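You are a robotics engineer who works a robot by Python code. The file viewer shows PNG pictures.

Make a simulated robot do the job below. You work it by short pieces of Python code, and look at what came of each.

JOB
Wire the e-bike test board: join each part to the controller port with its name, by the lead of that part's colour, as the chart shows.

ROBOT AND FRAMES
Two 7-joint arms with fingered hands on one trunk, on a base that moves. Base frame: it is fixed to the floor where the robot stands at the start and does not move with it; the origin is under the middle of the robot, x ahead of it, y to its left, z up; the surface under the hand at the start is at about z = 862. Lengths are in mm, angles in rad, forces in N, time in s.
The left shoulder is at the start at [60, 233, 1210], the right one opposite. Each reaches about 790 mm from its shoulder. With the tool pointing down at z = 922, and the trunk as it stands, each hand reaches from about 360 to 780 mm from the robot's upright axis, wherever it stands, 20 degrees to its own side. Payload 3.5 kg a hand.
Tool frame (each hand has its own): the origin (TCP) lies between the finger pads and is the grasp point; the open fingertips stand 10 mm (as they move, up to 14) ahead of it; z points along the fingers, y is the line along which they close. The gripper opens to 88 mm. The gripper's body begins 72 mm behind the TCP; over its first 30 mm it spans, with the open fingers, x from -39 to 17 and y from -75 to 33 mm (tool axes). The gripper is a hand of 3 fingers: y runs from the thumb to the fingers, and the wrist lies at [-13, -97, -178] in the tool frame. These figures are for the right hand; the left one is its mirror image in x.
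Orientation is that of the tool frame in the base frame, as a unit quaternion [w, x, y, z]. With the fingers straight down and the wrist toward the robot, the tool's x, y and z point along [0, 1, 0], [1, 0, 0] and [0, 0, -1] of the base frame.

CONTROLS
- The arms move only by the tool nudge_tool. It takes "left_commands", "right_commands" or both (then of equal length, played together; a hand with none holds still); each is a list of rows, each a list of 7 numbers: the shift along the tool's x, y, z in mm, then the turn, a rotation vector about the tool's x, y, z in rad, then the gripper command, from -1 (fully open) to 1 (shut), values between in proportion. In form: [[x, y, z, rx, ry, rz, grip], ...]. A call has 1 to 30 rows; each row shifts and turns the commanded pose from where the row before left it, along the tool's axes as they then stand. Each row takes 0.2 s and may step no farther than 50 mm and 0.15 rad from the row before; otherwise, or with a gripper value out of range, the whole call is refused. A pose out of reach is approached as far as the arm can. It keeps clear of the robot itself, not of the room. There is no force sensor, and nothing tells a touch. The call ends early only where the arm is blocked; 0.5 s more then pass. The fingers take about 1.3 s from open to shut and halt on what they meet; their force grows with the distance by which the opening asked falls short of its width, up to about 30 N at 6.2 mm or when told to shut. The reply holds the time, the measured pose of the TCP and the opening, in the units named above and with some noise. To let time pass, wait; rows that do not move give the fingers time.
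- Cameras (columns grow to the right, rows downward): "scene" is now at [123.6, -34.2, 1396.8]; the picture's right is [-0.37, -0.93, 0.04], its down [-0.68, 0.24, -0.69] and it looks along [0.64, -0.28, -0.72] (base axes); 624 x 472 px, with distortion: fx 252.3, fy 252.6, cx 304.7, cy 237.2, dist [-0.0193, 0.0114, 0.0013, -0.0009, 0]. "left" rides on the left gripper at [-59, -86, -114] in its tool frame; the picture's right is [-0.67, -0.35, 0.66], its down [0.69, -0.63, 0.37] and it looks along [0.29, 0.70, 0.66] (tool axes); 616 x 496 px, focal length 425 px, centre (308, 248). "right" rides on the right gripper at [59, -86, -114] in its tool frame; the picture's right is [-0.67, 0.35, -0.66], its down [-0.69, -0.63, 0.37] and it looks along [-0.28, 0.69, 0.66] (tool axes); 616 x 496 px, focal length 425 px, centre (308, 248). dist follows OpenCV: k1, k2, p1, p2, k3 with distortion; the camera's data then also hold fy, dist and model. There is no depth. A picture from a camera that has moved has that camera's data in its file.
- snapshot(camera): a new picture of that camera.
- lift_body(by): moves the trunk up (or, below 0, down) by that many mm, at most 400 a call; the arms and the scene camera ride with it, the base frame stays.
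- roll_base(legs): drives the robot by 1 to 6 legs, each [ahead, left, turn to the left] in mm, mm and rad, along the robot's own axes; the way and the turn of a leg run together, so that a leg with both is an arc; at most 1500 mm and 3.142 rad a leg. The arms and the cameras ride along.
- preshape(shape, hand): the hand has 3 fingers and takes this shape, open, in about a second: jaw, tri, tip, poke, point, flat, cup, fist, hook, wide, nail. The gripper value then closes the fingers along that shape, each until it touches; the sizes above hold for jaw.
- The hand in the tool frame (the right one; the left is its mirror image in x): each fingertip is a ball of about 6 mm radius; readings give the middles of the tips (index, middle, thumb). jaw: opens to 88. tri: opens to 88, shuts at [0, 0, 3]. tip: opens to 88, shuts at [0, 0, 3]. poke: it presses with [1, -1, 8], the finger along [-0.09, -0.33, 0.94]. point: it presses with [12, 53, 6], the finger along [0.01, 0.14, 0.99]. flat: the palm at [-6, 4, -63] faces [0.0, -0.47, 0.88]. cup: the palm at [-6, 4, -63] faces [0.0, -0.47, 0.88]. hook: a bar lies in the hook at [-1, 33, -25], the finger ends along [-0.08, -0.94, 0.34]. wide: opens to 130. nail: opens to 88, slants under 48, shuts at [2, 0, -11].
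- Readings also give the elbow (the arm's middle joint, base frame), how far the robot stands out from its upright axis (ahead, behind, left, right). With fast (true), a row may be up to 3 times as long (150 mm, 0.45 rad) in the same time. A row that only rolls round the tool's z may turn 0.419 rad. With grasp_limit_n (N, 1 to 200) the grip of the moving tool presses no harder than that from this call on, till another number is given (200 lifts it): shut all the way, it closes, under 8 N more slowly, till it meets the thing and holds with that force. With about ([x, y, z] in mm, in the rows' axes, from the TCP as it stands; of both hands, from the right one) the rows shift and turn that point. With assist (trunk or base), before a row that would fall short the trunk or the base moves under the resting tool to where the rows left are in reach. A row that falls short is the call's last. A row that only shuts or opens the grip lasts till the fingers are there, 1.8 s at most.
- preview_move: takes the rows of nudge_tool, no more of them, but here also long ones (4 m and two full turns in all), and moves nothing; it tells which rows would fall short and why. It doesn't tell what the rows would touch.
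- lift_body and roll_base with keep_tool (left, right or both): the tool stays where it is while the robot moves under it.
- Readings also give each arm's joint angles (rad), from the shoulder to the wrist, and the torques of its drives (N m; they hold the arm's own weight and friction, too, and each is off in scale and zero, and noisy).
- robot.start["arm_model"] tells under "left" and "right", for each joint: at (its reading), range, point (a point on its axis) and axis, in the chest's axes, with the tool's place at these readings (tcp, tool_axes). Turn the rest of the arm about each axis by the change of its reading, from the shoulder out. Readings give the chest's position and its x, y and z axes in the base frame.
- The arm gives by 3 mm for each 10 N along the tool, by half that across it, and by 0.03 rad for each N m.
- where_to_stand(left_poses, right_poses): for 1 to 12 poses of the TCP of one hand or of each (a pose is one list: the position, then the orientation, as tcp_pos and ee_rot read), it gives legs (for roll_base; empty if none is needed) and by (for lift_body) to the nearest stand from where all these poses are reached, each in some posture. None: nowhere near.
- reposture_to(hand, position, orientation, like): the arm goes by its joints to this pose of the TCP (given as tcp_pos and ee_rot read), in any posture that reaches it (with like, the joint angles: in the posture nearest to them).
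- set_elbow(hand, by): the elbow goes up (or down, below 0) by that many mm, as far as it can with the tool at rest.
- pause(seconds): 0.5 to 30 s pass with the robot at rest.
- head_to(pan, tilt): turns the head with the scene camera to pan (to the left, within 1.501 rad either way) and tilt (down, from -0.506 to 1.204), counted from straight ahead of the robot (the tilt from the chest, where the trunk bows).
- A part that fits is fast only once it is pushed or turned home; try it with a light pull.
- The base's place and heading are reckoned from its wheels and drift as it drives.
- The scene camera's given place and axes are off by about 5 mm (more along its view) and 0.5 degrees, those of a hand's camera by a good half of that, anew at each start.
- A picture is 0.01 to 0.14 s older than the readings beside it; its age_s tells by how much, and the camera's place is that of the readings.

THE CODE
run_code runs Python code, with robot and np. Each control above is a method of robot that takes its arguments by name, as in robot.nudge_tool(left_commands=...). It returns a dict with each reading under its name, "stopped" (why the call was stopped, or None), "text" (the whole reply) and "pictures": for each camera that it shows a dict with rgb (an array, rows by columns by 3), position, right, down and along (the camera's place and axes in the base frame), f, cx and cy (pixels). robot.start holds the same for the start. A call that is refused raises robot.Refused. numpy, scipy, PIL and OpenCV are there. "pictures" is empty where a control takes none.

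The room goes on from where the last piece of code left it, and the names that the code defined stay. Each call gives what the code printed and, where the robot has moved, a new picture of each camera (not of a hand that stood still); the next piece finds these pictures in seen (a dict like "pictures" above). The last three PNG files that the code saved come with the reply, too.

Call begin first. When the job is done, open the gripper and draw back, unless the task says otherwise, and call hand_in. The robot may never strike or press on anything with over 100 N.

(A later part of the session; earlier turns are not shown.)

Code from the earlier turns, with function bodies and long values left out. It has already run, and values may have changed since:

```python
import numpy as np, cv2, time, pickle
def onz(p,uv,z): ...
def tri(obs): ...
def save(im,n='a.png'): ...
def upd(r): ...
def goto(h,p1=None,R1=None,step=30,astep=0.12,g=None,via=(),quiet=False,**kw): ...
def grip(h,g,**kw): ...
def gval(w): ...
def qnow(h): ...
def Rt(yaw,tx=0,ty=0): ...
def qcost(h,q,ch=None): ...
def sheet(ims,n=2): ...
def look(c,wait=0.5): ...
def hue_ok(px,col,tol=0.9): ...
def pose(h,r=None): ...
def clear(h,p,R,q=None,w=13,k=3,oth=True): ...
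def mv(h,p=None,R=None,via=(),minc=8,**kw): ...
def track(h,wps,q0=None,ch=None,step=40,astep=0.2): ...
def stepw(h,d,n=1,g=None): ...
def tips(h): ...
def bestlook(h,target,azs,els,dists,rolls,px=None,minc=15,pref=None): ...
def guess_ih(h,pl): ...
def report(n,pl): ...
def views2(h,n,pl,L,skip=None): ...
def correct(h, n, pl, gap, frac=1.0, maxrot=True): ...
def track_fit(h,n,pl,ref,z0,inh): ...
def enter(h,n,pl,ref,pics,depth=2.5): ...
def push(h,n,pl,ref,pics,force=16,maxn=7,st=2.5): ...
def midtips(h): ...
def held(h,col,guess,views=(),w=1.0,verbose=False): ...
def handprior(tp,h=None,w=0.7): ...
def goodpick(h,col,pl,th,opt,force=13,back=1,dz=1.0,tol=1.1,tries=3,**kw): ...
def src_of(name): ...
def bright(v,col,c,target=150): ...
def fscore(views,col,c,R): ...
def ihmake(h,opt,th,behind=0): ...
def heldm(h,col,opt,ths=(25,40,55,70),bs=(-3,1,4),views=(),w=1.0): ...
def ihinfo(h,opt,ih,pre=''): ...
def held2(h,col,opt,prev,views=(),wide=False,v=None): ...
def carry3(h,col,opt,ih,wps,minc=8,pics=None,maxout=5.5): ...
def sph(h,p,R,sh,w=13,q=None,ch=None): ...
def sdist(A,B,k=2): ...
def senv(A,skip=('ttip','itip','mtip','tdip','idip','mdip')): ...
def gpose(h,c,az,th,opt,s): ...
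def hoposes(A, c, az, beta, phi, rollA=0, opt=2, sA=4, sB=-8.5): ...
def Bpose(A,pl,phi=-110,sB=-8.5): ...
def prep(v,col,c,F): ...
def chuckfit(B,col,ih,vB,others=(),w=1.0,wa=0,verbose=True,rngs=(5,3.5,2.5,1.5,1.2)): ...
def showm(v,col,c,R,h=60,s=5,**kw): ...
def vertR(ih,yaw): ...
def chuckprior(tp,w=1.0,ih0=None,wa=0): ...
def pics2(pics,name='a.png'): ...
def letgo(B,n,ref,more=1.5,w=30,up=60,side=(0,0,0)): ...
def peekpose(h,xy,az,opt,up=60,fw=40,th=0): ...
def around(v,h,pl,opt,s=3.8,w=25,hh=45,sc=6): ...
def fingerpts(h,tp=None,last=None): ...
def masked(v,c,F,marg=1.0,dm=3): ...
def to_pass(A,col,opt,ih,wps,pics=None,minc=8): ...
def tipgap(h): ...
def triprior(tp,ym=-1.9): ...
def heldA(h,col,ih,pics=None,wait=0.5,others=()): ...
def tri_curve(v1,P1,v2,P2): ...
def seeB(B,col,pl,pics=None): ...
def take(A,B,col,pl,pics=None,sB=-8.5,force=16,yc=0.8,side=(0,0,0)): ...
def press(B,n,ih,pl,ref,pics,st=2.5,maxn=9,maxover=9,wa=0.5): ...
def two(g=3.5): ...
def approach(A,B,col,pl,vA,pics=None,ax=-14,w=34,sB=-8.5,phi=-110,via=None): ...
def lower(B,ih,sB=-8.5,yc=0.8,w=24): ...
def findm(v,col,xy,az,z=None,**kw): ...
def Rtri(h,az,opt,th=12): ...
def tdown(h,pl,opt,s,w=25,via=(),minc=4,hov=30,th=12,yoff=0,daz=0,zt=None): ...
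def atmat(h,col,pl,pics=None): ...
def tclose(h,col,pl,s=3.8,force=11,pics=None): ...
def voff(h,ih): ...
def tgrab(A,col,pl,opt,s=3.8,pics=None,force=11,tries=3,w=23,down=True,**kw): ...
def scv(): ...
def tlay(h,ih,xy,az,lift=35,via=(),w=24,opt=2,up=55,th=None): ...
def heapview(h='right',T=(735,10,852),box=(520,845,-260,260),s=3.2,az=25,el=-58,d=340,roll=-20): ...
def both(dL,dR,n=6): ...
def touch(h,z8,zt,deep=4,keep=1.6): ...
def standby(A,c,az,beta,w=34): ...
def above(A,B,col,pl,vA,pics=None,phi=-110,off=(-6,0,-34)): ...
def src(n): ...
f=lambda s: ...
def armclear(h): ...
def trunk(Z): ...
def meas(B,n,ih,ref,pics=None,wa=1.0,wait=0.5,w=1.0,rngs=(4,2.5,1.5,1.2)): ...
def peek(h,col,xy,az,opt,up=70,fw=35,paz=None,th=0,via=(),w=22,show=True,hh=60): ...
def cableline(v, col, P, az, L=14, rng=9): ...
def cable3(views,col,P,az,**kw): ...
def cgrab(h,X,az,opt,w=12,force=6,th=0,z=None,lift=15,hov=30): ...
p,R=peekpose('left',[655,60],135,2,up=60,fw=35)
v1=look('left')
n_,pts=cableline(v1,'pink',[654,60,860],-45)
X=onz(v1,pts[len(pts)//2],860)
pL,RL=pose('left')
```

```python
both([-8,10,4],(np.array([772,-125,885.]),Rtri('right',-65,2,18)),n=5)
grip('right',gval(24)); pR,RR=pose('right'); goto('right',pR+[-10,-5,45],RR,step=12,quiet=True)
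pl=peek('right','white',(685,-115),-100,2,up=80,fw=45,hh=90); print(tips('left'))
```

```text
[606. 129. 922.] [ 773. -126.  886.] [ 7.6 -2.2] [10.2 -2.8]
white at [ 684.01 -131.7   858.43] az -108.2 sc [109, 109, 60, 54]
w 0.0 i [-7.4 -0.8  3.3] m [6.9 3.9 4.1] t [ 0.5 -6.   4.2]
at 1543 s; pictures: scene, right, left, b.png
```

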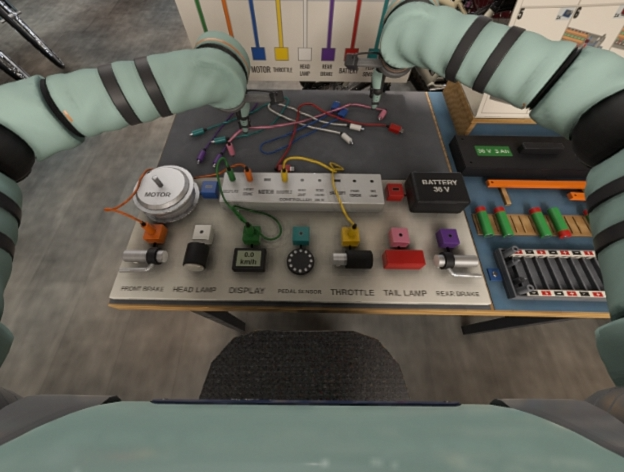

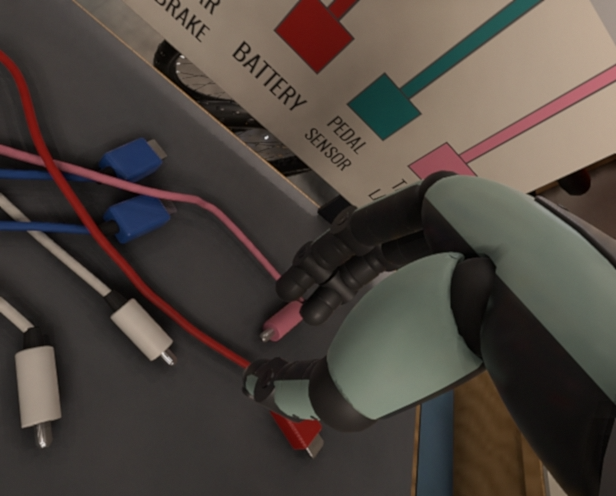

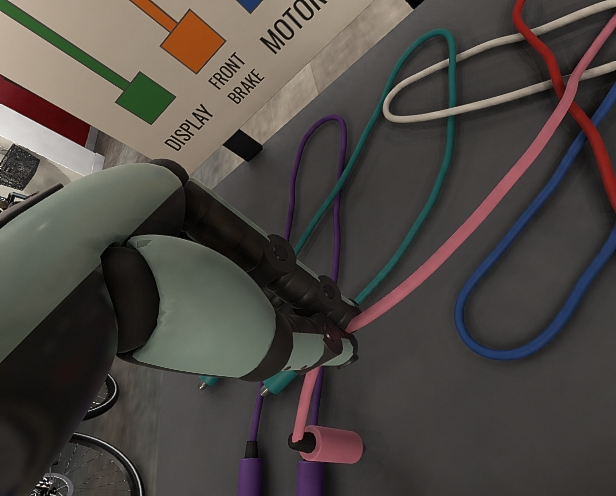

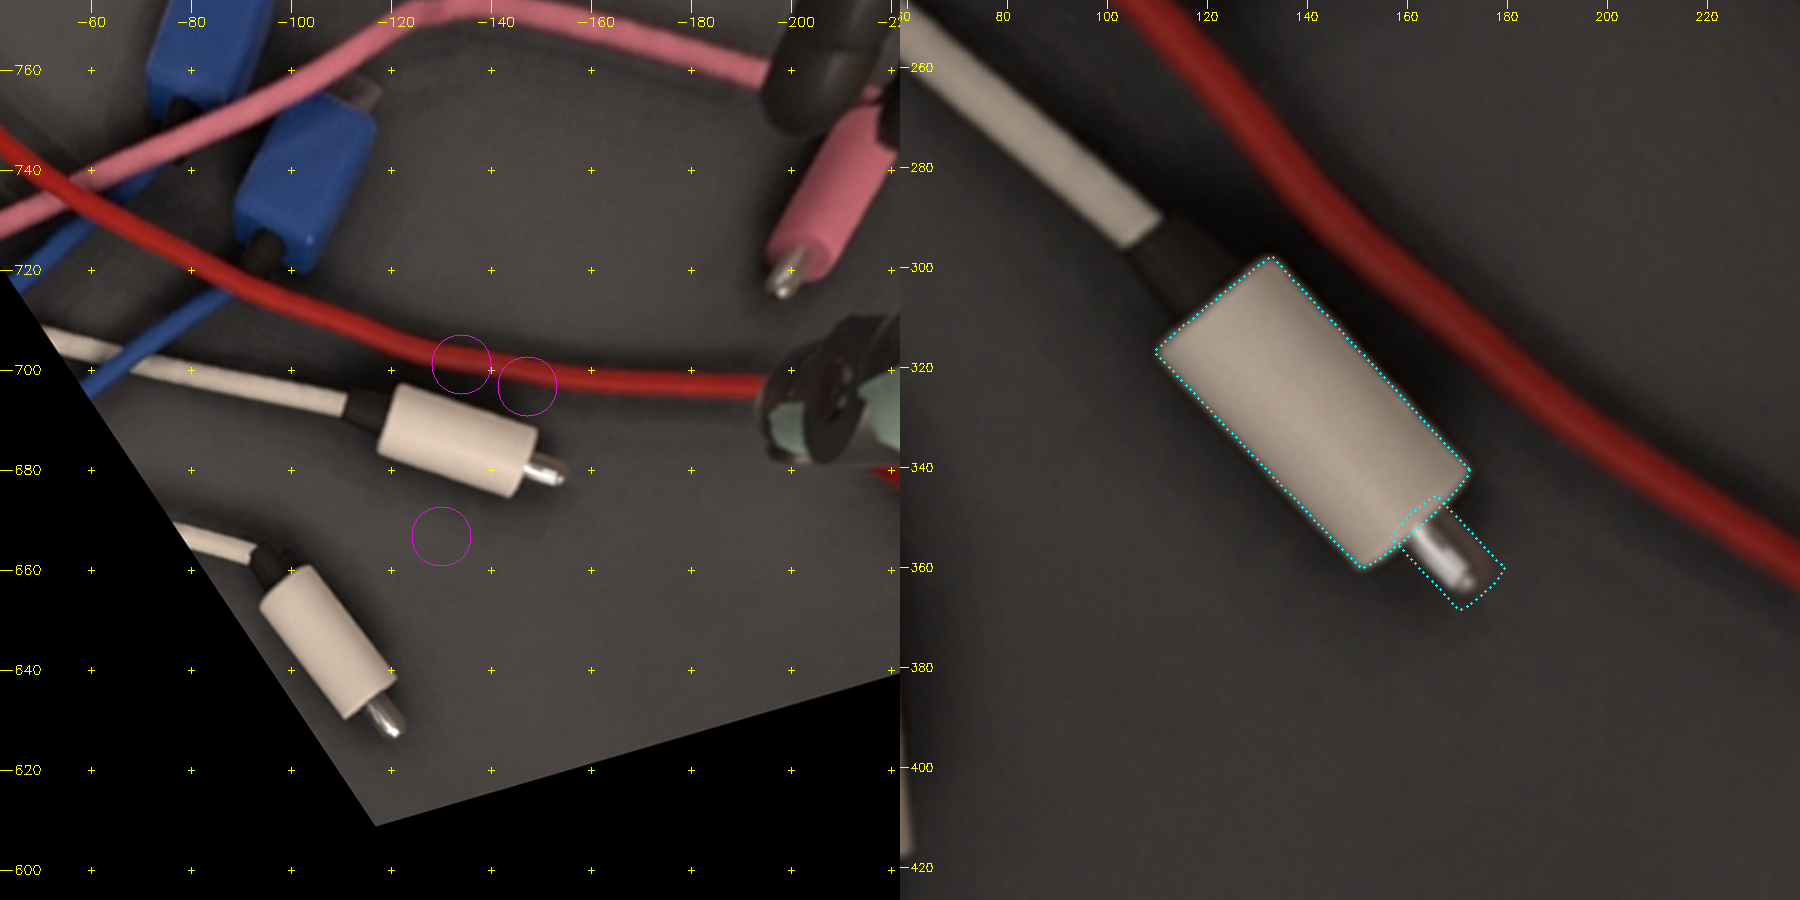

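```python
cgrab('right',[688.5,-133,858],-104,2,w=31,force=10,lift=0)
v=look('right',0); save(np.clip(v['rgb']*1.3,0,255).astype(np.uint8),'a.png')
```

```text
touch at 859.0 over 2.4 now 859.4
   down err [-0.43 -0.57 -1.2 ] [ 1.5   0.62 -1.33  1.14  1.23 -1.34  1.66]
width 0.0 [[8.5, 2.8, 3.3], [-5.6, 2.2, 4.0], [-0.6, -17.9, 2.9]]
at 1553 s; pictures: scene, right, b.png, a.png
```

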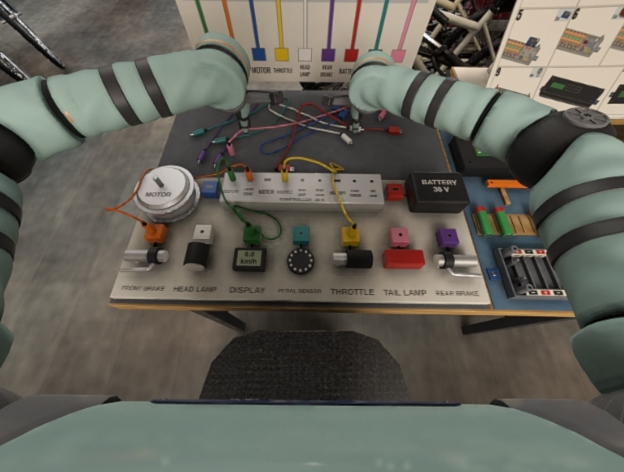

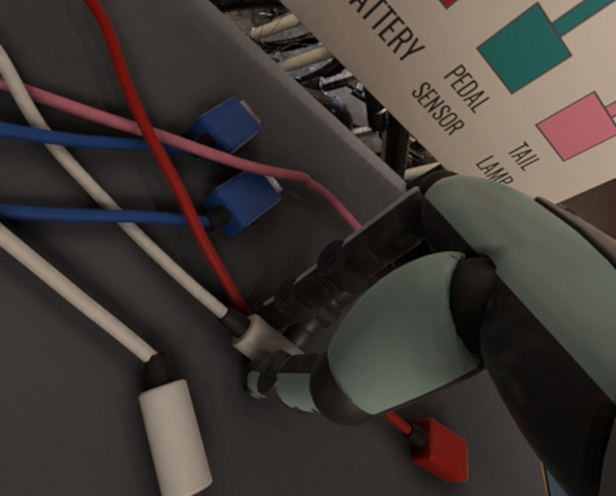

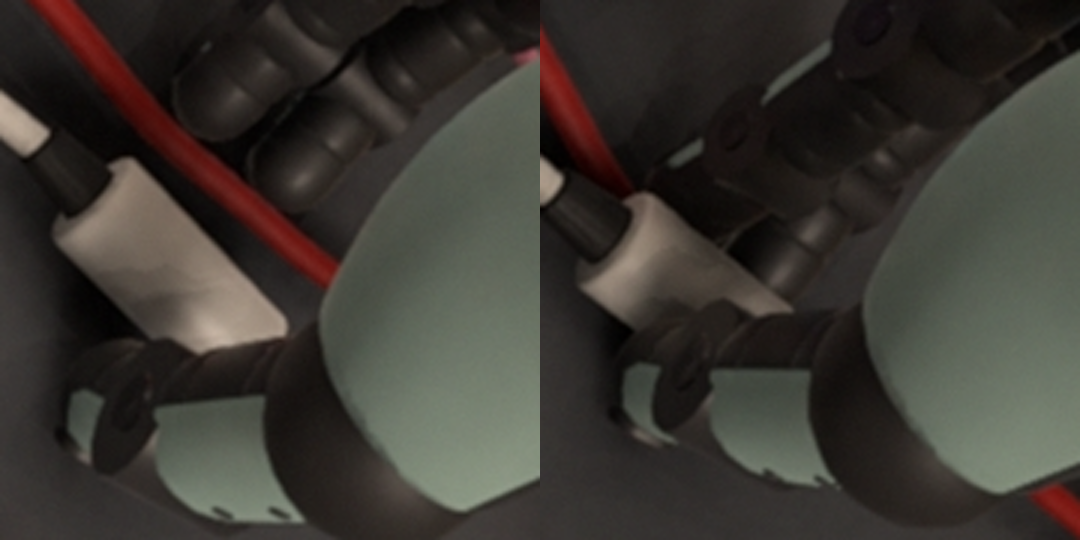

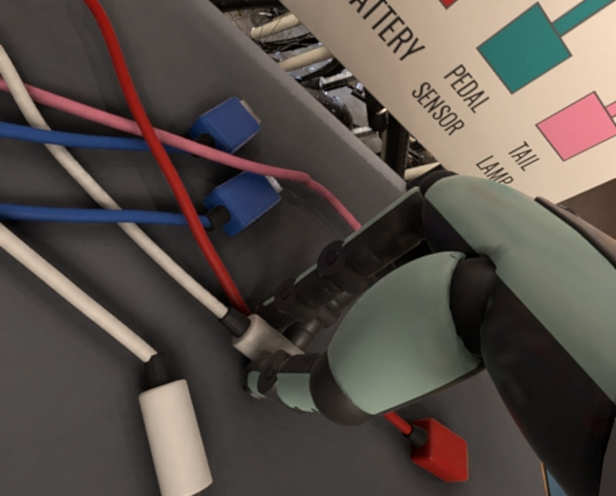

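```python
ims=[]
for k in range(3):
    pL,RL=pose('left'); mv('left',pL+[-6,31,14],RL,step=18,quiet=True); v=look('right',0.3); ims.append(np.clip(v['rgb'][:400,:440]*1.3,0,255).astype(np.uint8)); print(pose('left')[0].round(),tips('left'))
save(sheet(ims,3),'a.png'); save(scv(),'b.png')
```

```text
Traceback (most recent call last):
  File "code245", line 3, in <module>
    pL,RL=pose('left'); mv('left',pL+[-6,31,14],RL,step=18,quiet=True); v=look('right',0.3); ims.append(np.clip(v['rgb'][:400,:440]*1.3,0,255).astype(np.uint8)); print(pose('left')[0].round(),tips('left'))
                                                                          ~~~~^^^^^^^^^^^^^
Refused: 0.3 is not a number from 0.5 to 30
at 1554 s; pictures: scene, left
```

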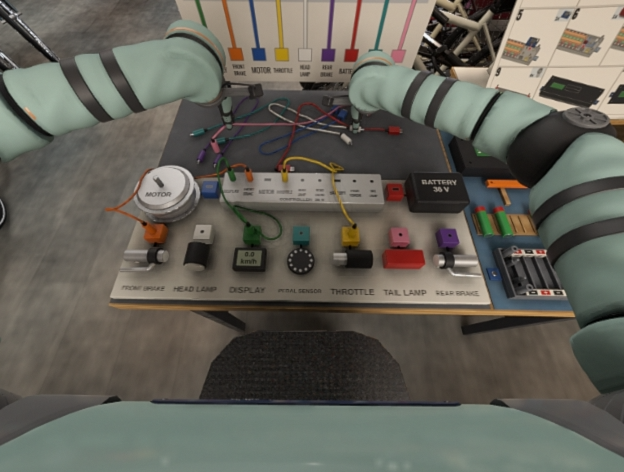

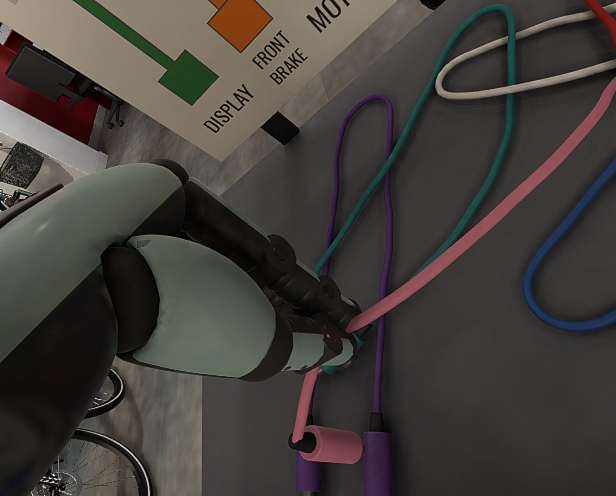

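```python
ims=[]; cut=lambda v:np.clip(v['rgb'][:400,:440]*1.3,0,255).astype(np.uint8)
ims.append(cut(look('right',0)))
for k in range(2):
    pL,RL=pose('left'); mv('left',pL+[-6,31,14],RL,step=18,quiet=True); ims.append(cut(look('right',0))); print(pose('left')[0].round(),tips('left'))
save(sheet(ims,3),'a.png'); save(scv(),'b.png')
```

```text
[595. 192. 952.] w 0.0 i [-7.4 -0.8  3.3] m [7.  3.9 4.8] t [ 0.5 -6.   4.2]
[591. 223. 966.] w 0.0 i [-7.4 -0.8  3.3] m [7.  3.9 4.8] t [ 0.5 -6.   4.2]
at 1559 s; pictures: scene, left, a.png, b.png
```

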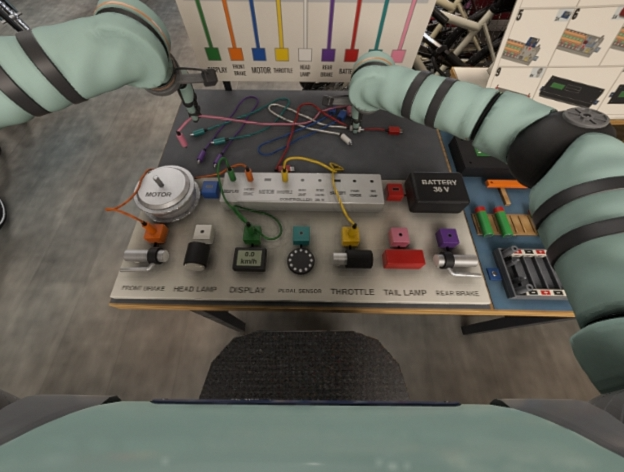

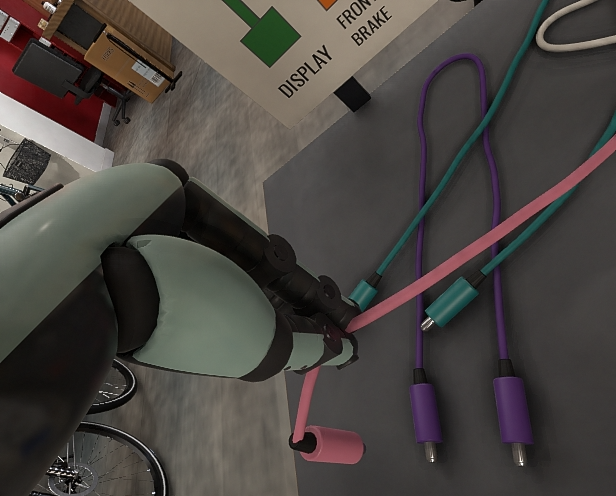

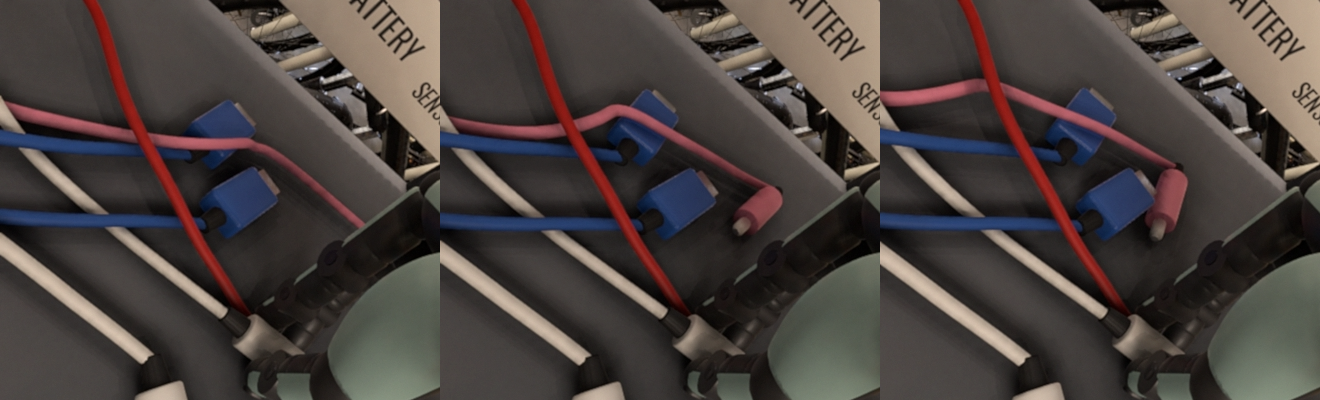

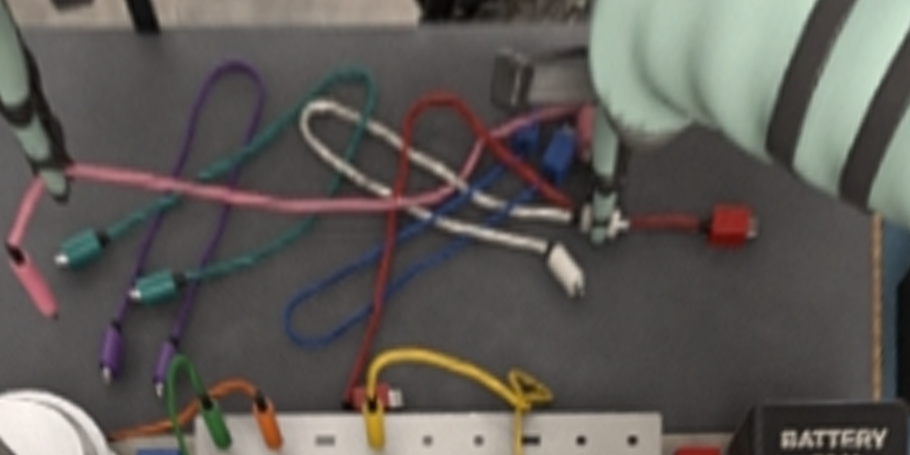

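```python
ims=[]
for k in range(3):
    pL,RL=pose('left'); mv('left',pL+[-2,20,22],RL,step=15,quiet=True); ims.append(cut(look('right',0))); print(pose('left')[0].round(),tips('left'))
save(sheet(ims,3),'a.png'); save(scv(),'b.png')
```

```text
[587. 243. 988.] w 0.0 i [-7.4 -0.8  3.3] m [7.  3.9 4.8] t [ 0.5 -6.   4.2]
[ 586.  263. 1009.] w 0.0 i [-7.4 -0.8  3.3] m [7.  3.9 4.8] t [ 0.5 -6.   4.2]
[ 584.  281. 1032.] w 0.0 i [-7.4 -0.8  3.3] m [7.6 3.1 3.3] t [ 0.5 -6.   4.2]
at 1564 s; pictures: scene, left, a.png, b.png
```

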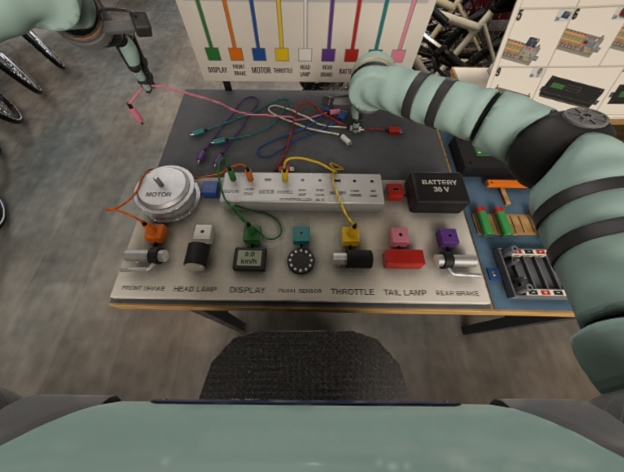

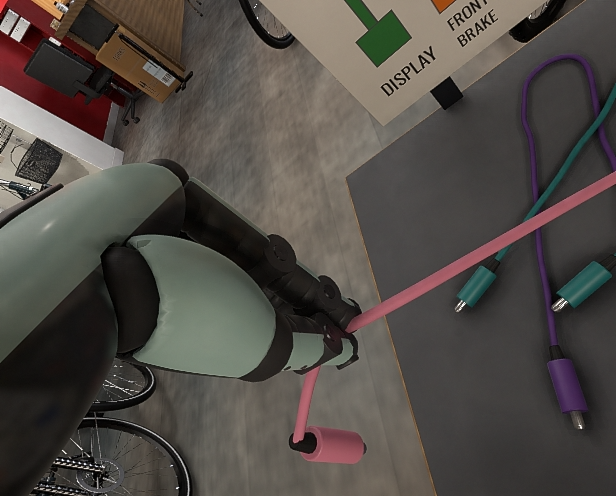

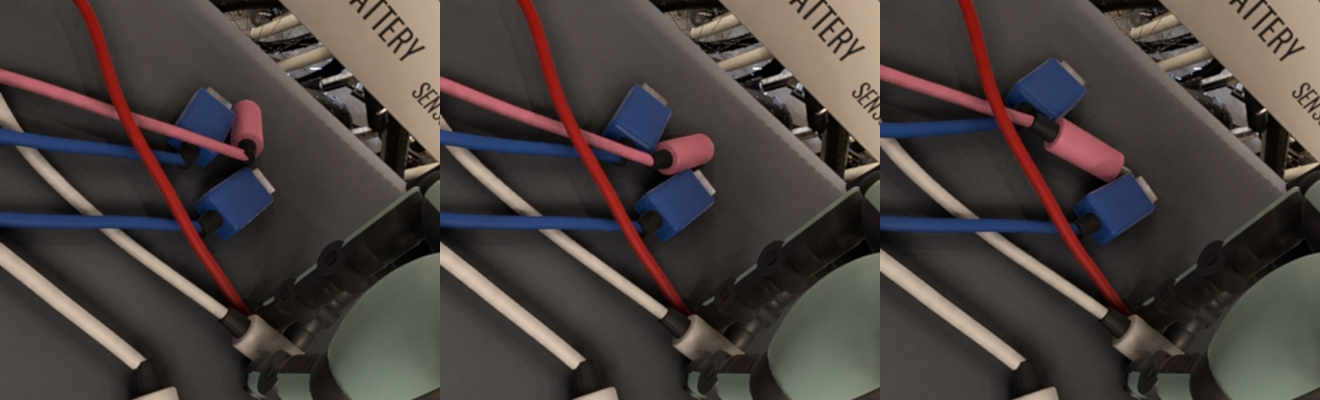

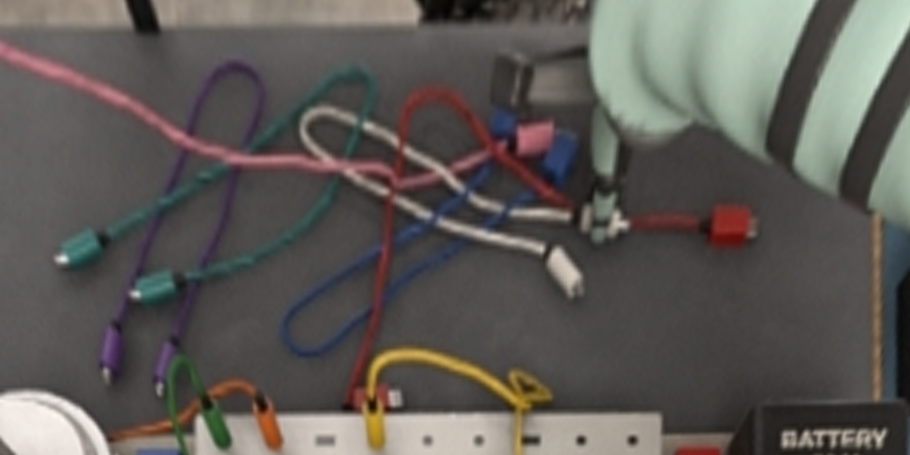

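```python
ims=[]
stepw('right',[2,-2,14],2); print(tips('right'))
cut=lambda v:np.clip(v['rgb'][:400,:440]*1.3,0,255).astype(np.uint8)
for k in range(3):
    pL,RL=pose('left'); mv('left',pL+[0,6,30],RL,step=15,quiet=True); ims.append(cut(look('right',0))); print(pose('left')[0].round(),tips('left'))
save(sheet(ims,3),'a.png'); save(scv(),'b.png')
```

```text
w 0.0 i [8.  0.6 3. ] m [-5.2  3.   4.1] t [ -1.5 -17.5   3.2]
[ 583.  288. 1062.] w 0.0 i [-7.4 -0.8  3.3] m [7.5 4.4 5. ] t [ 0.5 -6.   4.2]
[ 583.  295. 1091.] w 0.0 i [-7.4 -0.8  3.3] m [7.5 4.4 5. ] t [ 0.5 -6.   4.2]
[ 583.  299. 1122.] w 0.0 i [-7.4 -0.8  3.3] m [7.5 4.4 5. ] t [ 0.5 -6.   4.2]
at 1570 s; pictures: scene, right, left, a.png, b.png
```

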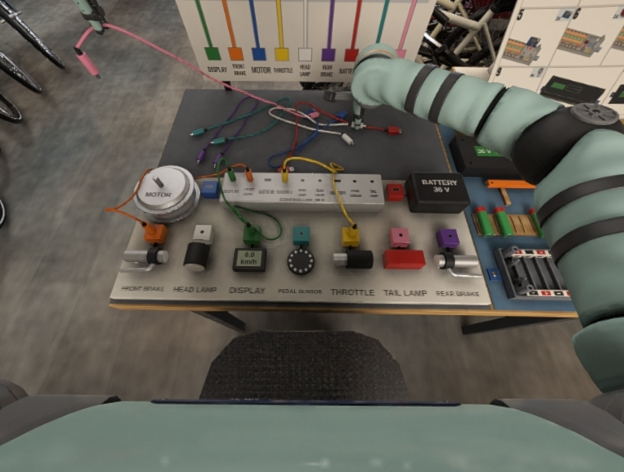

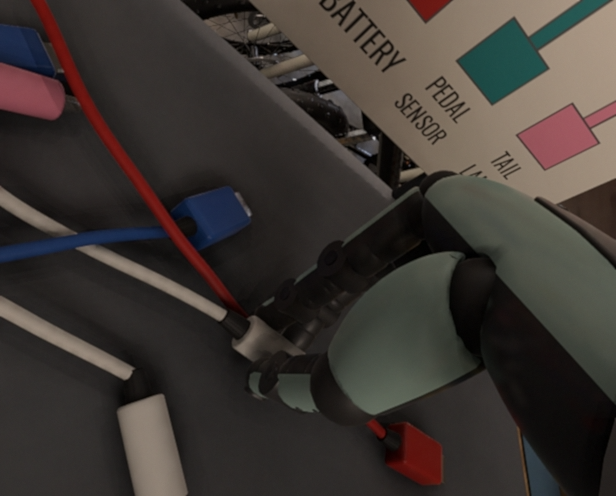

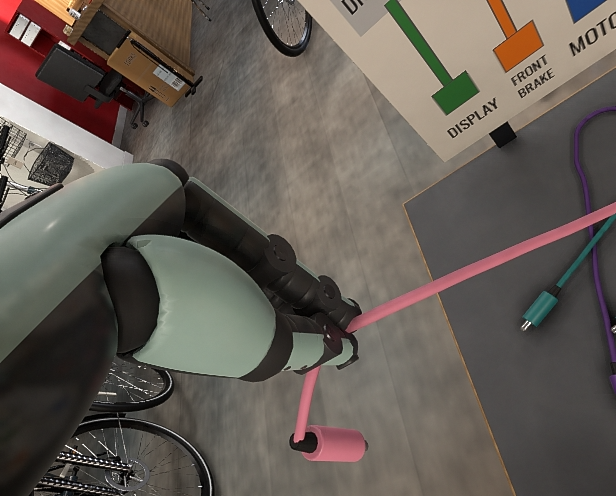

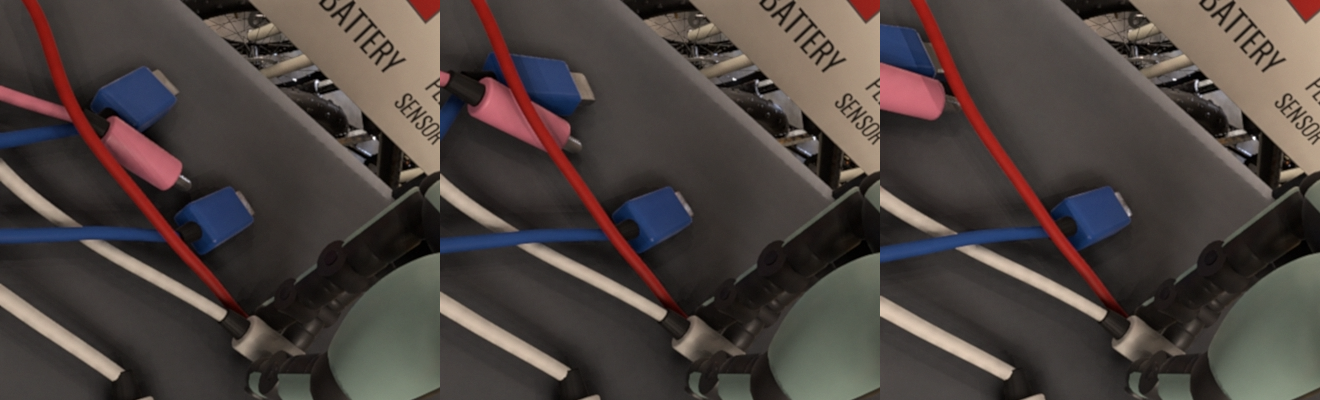

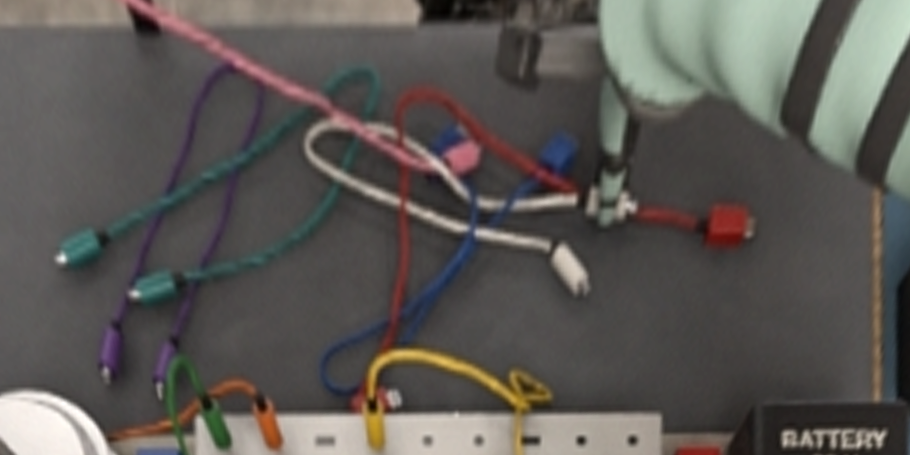

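```python
ims=[]
for k in range(3):
    pL,RL=pose('left'); mv('left',pL+[0,2,32],RL,step=16,quiet=True); ims.append(scv()[20:420,250:850]); print(pose('left')[0].round(),tips('left'))
save(sheet(ims,3),'a.png')
```

```text
[ 581.  301. 1154.] w 0.0 i [-7.4 -0.8  3.3] m [7.5 4.4 5. ] t [ 0.5 -6.   4.2]
[ 581.  303. 1185.] w 0.0 i [-7.4 -0.8  3.3] m [7.5 4.4 5. ] t [ 0.5 -6.   4.2]
[ 581.  306. 1218.] w 0.0 i [-7.4 -0.8  3.3] m [7.5 4.4 5. ] t [ 0.5 -6.   4.2]
at 1576 s; pictures: scene, left, a.png
```

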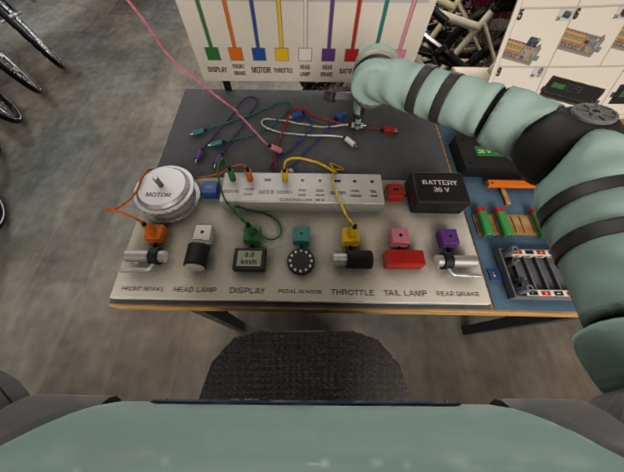

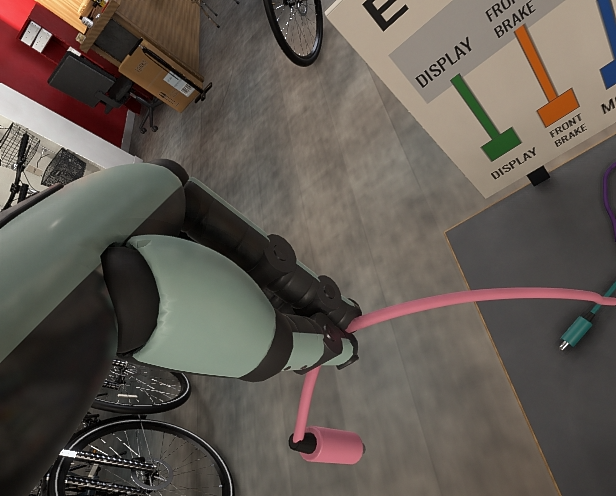

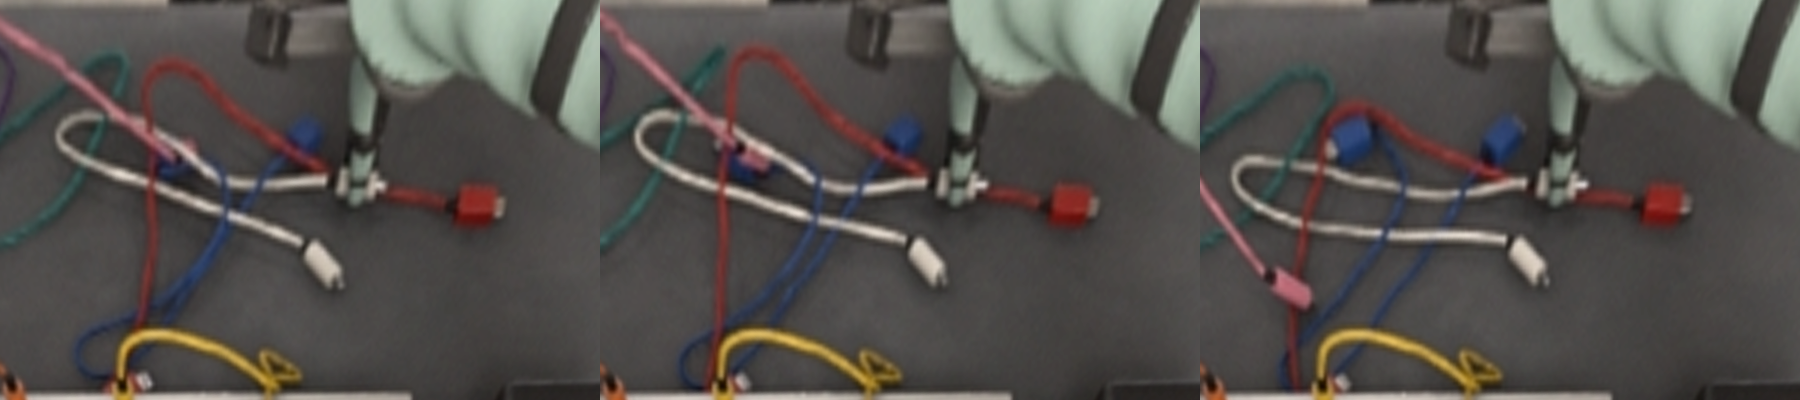

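```python
stepw('right',[-2,2,-13],3); grip('right',gval(32)); pR,RR=pose('right'); goto('right',pR+[0,0,60],RR,step=12,quiet=True)
mv('right',[480,-400,1080],Rt(35),via=[([640,-220,1000],RR)],quiet=True)
trunk(1185)
pL,RL=pose('left'); print(pL,RL)
for p,R in(([580,250,1330],RL),([560,0,1330],Rt(-20,-30)),([560,-170,1330],Rt(-35,-45)),([560,-170,1330],Rt(-35,45)),([560,-200,1330],Rt(-35,30))):
    t=track('left',[(np.array(p,float),R)]); print(p,R[:,2].round(2),None if t is None else (round(qcost('left',t[-1]),2),np.round(t[-1],2)))
```

```text
trunk [   1.  -12. 1187.] (320.4, 'arm0', 'parts') (210.2, 'arm13', 'stand')
[ 582.7   305.21 1218.7 ] [[-0.26  0.96  0.02]
 [ 0.96  0.26  0.01]
 [ 0.    0.02 -1.  ]]
[580, 250, 1330] [ 0.02  0.01 -1.  ] (0.0, array([ 1.99,  1.05, -1.09,  1.2 ,  2.03, -2.1 ,  1.5 ]))
[560, 0, 1330] [ 0.47 -0.17 -0.87] (0.0, array([ 1.85,  0.8 , -0.9 ,  1.65,  1.43, -1.56,  1.4 ]))
[560, -170, 1330] [ 0.58 -0.41 -0.71] (0.0, array([ 1.86,  0.44, -0.95,  1.45,  0.95, -1.14,  1.32]))
[560, -170, 1330] [-0.58  0.41 -0.71] None
[560, -200, 1330] [-0.41  0.29 -0.87] None
at 1588 s; pictures: scene, right
```

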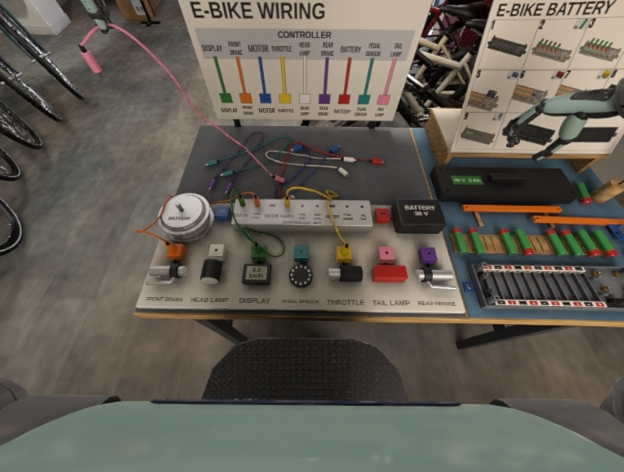

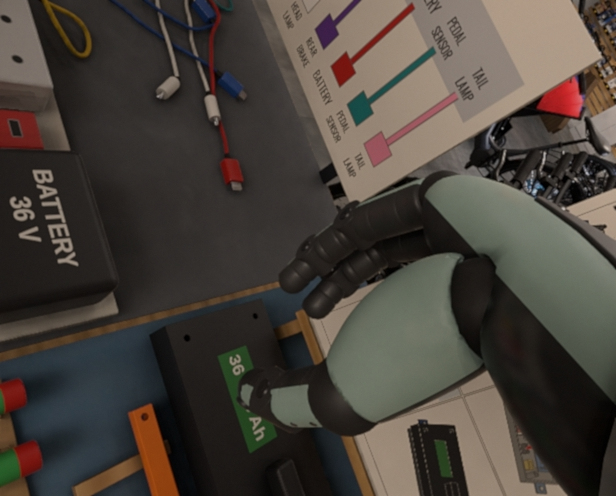

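```python
mv('left',[585,150,1310],Rt(5,-15),step=20,astep=0.08,quiet=True); a=look('scene')
mv('left',[580,-120,1320],Rt(-5,-25),step=18,astep=0.08,quiet=True); print(qnow('left'),tips('left')); upd(robot.pause(seconds=1.0))
save(sheet([a,look('scene',0)]),'a.png')
```

```text
[ 2.12  0.35 -1.1   1.13  1.45 -1.74  1.67] w 0.0 i [-7.4 -0.8  3.3] m [6.5 3.5 5. ] t [ 0.5 -6.   4.2]
at 1602 s; pictures: scene, left, a.png
```

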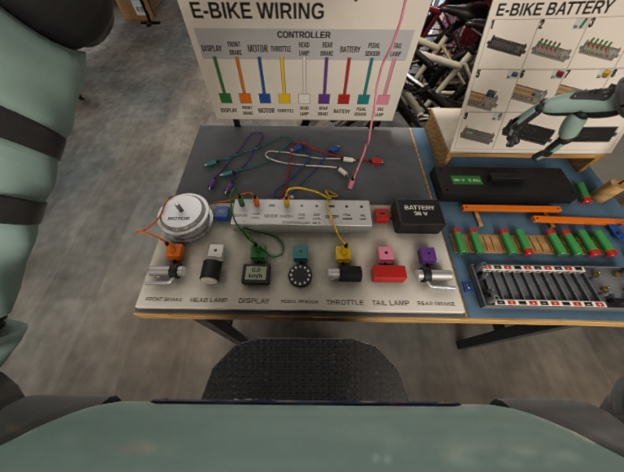

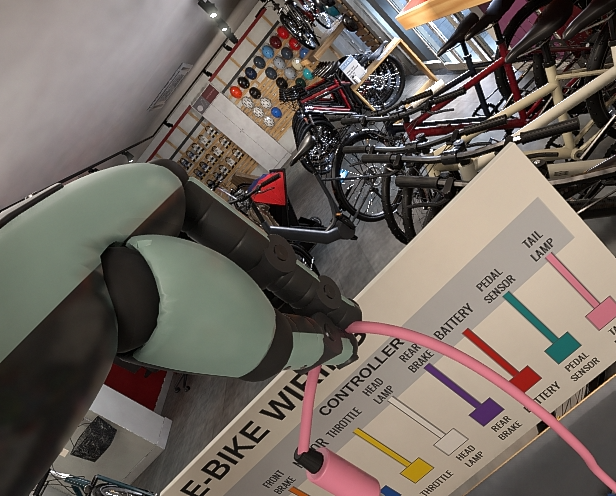

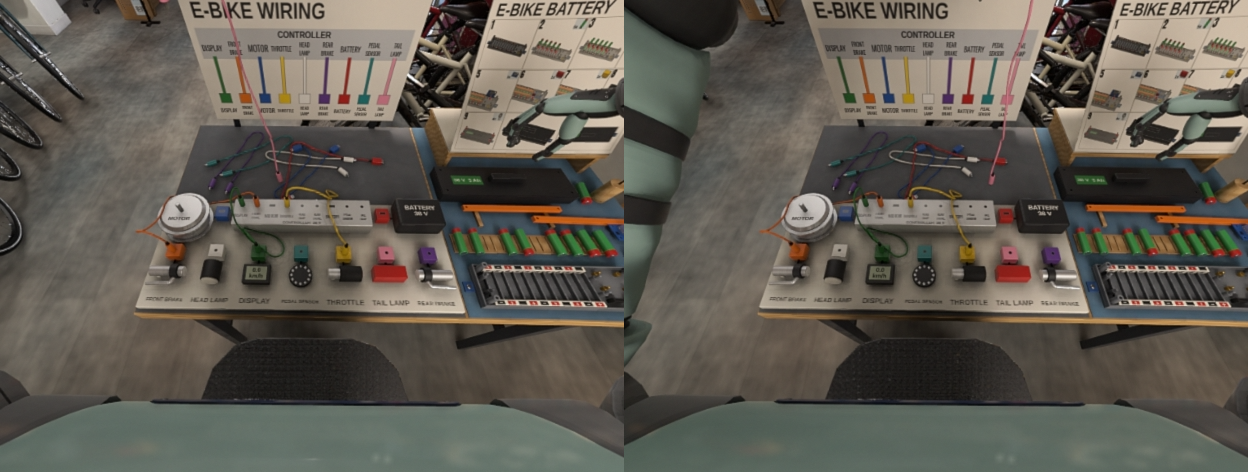

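```python
mv('left',[590,-180,1315],Rt(-15,-32),step=8,astep=0.04,quiet=True); upd(robot.pause(seconds=4))
sc=look('scene',0); vr=look('right',0)
def lowblob(v,col,box=None):
    m=hue_ok(v['rgb'].astype(float),col).astype(np.uint8); return m
save(sheet([sc,vr]),'a.png')
```

```text
at 1614 s; pictures: scene, left, a.png
```

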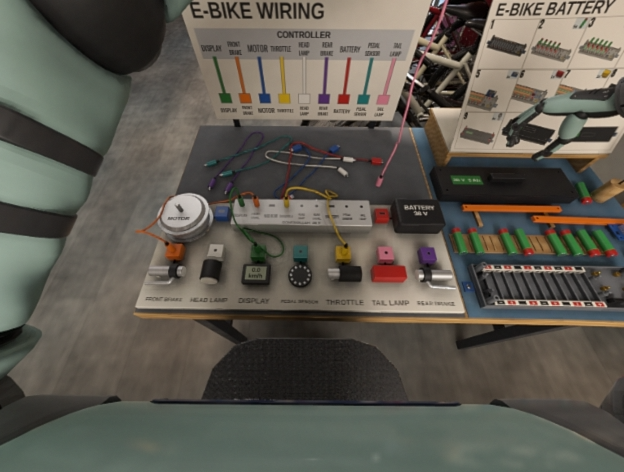

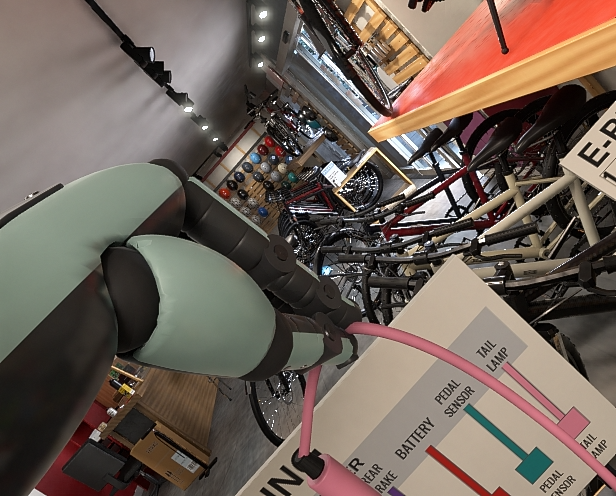

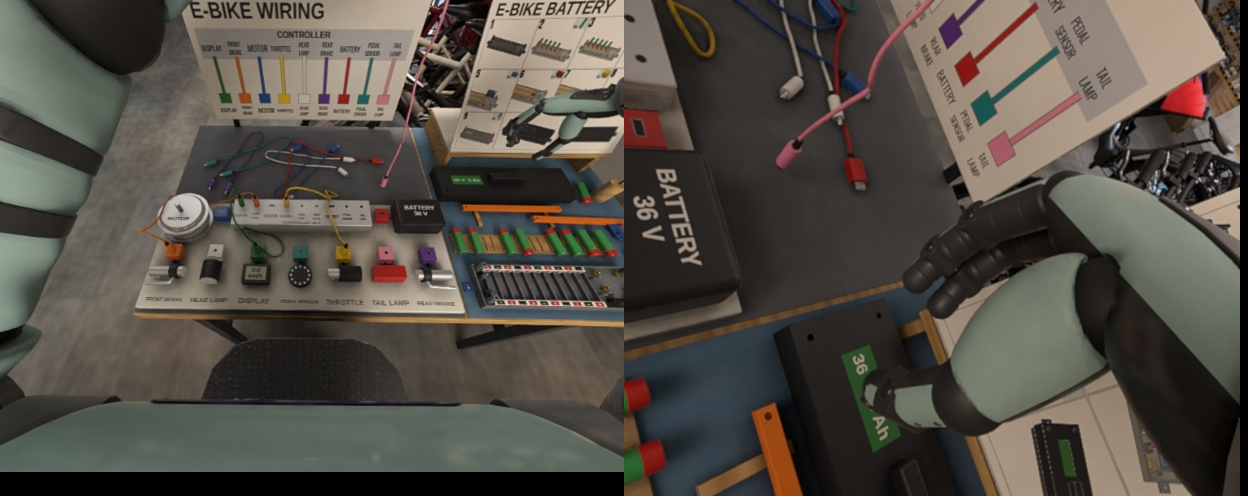

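```python
X,err=tri([(sc,np.array([385,182.])),(vr,np.array([164,155.]))]); print(X,err)
p,R=pose('left'); dx=np.clip(600-X[0],-10,40); h_=X[2]-866
mv('left',p+[dx,-5,-h_*0.6],R,step=6,astep=0.04,quiet=True)
mv('left',p+[dx,15,-h_-25],R,step=8,astep=0.04,quiet=True); s1=scv()
mv('left',[595,-70,1150],Rt(-5,-15),step=12,astep=0.06,quiet=True)
save(sheet([s1,scv()]),'a.png')
```

```text
[ 574.07 -218.58  886.79] [array([-0.2, -1.8]), array([-4.7,  2.4])]
at 1627 s; pictures: scene, left, a.png
```

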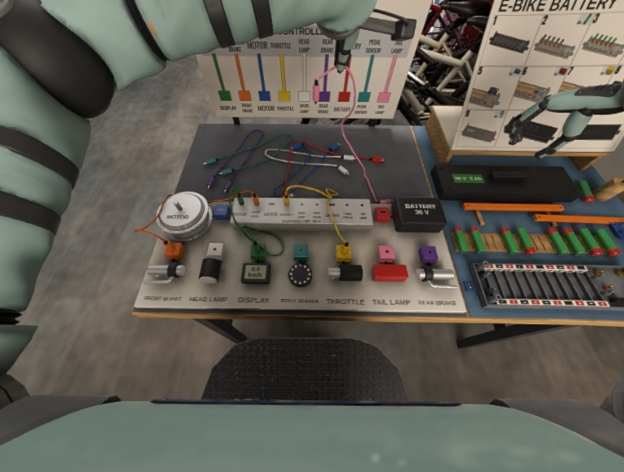

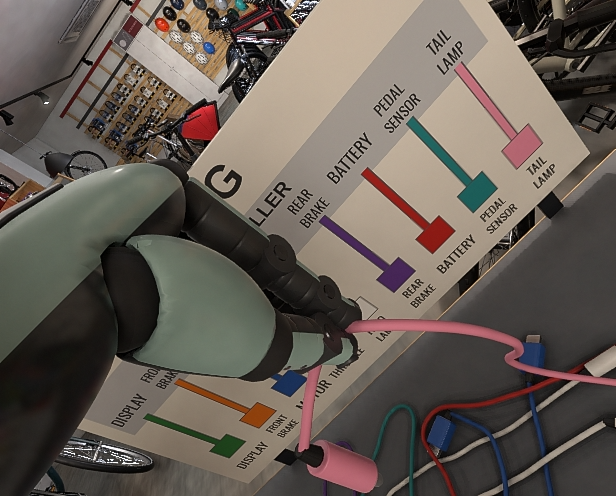

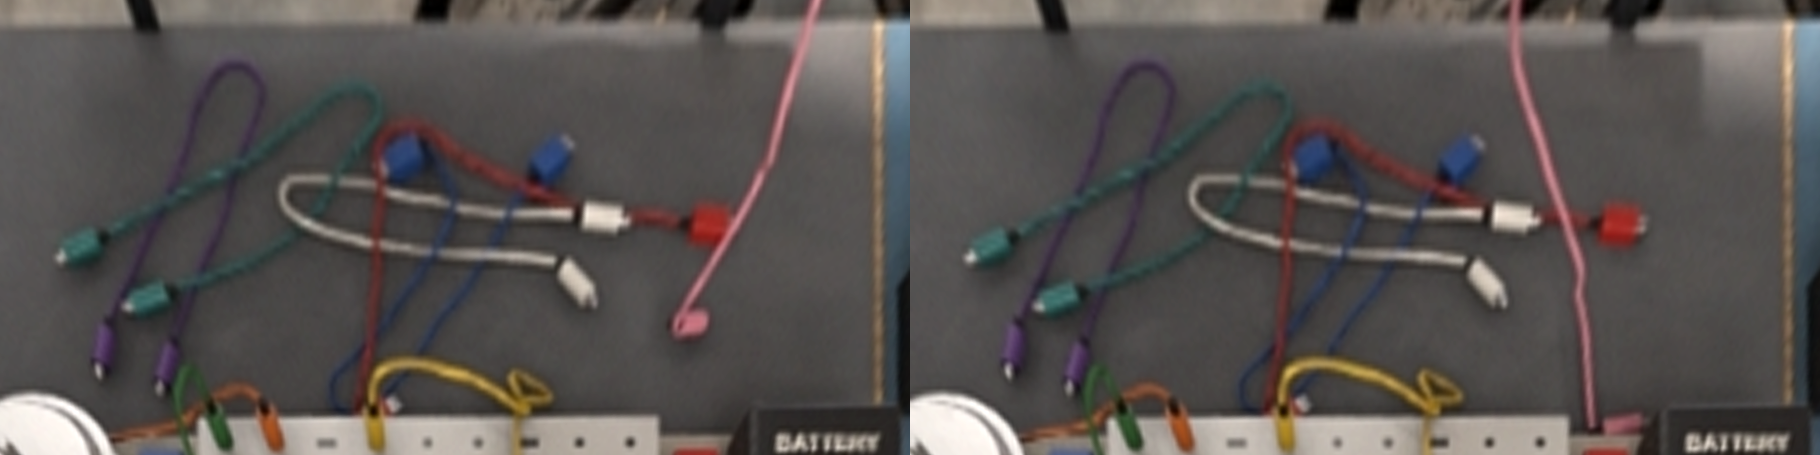

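```python
mv('left',[600,-10,1090],Rt(-5,-10),step=12,astep=0.06,quiet=True)
p,R=pose('left'); T=p+R@[35,0,35]; print(T)
ref=bestlook('right',T,[60,75,45],[-10,-25],[220,250],[-30,-10,10],px=(146,200),minc=25)
vl=look('left',0)
save(sheet([vl,ref]),'a.png')
```

```text
[ 610.16   25.17 1056.67]
view (60, -10, 220, -30) [ 1.08  0.86 -0.83  1.46  2.19 -0.46 -0.47]
right reg 0 rms -1.00 d [0. 0. 0.] [0. 0. 0.]
at 1634 s; pictures: scene, right, left, a.png
```

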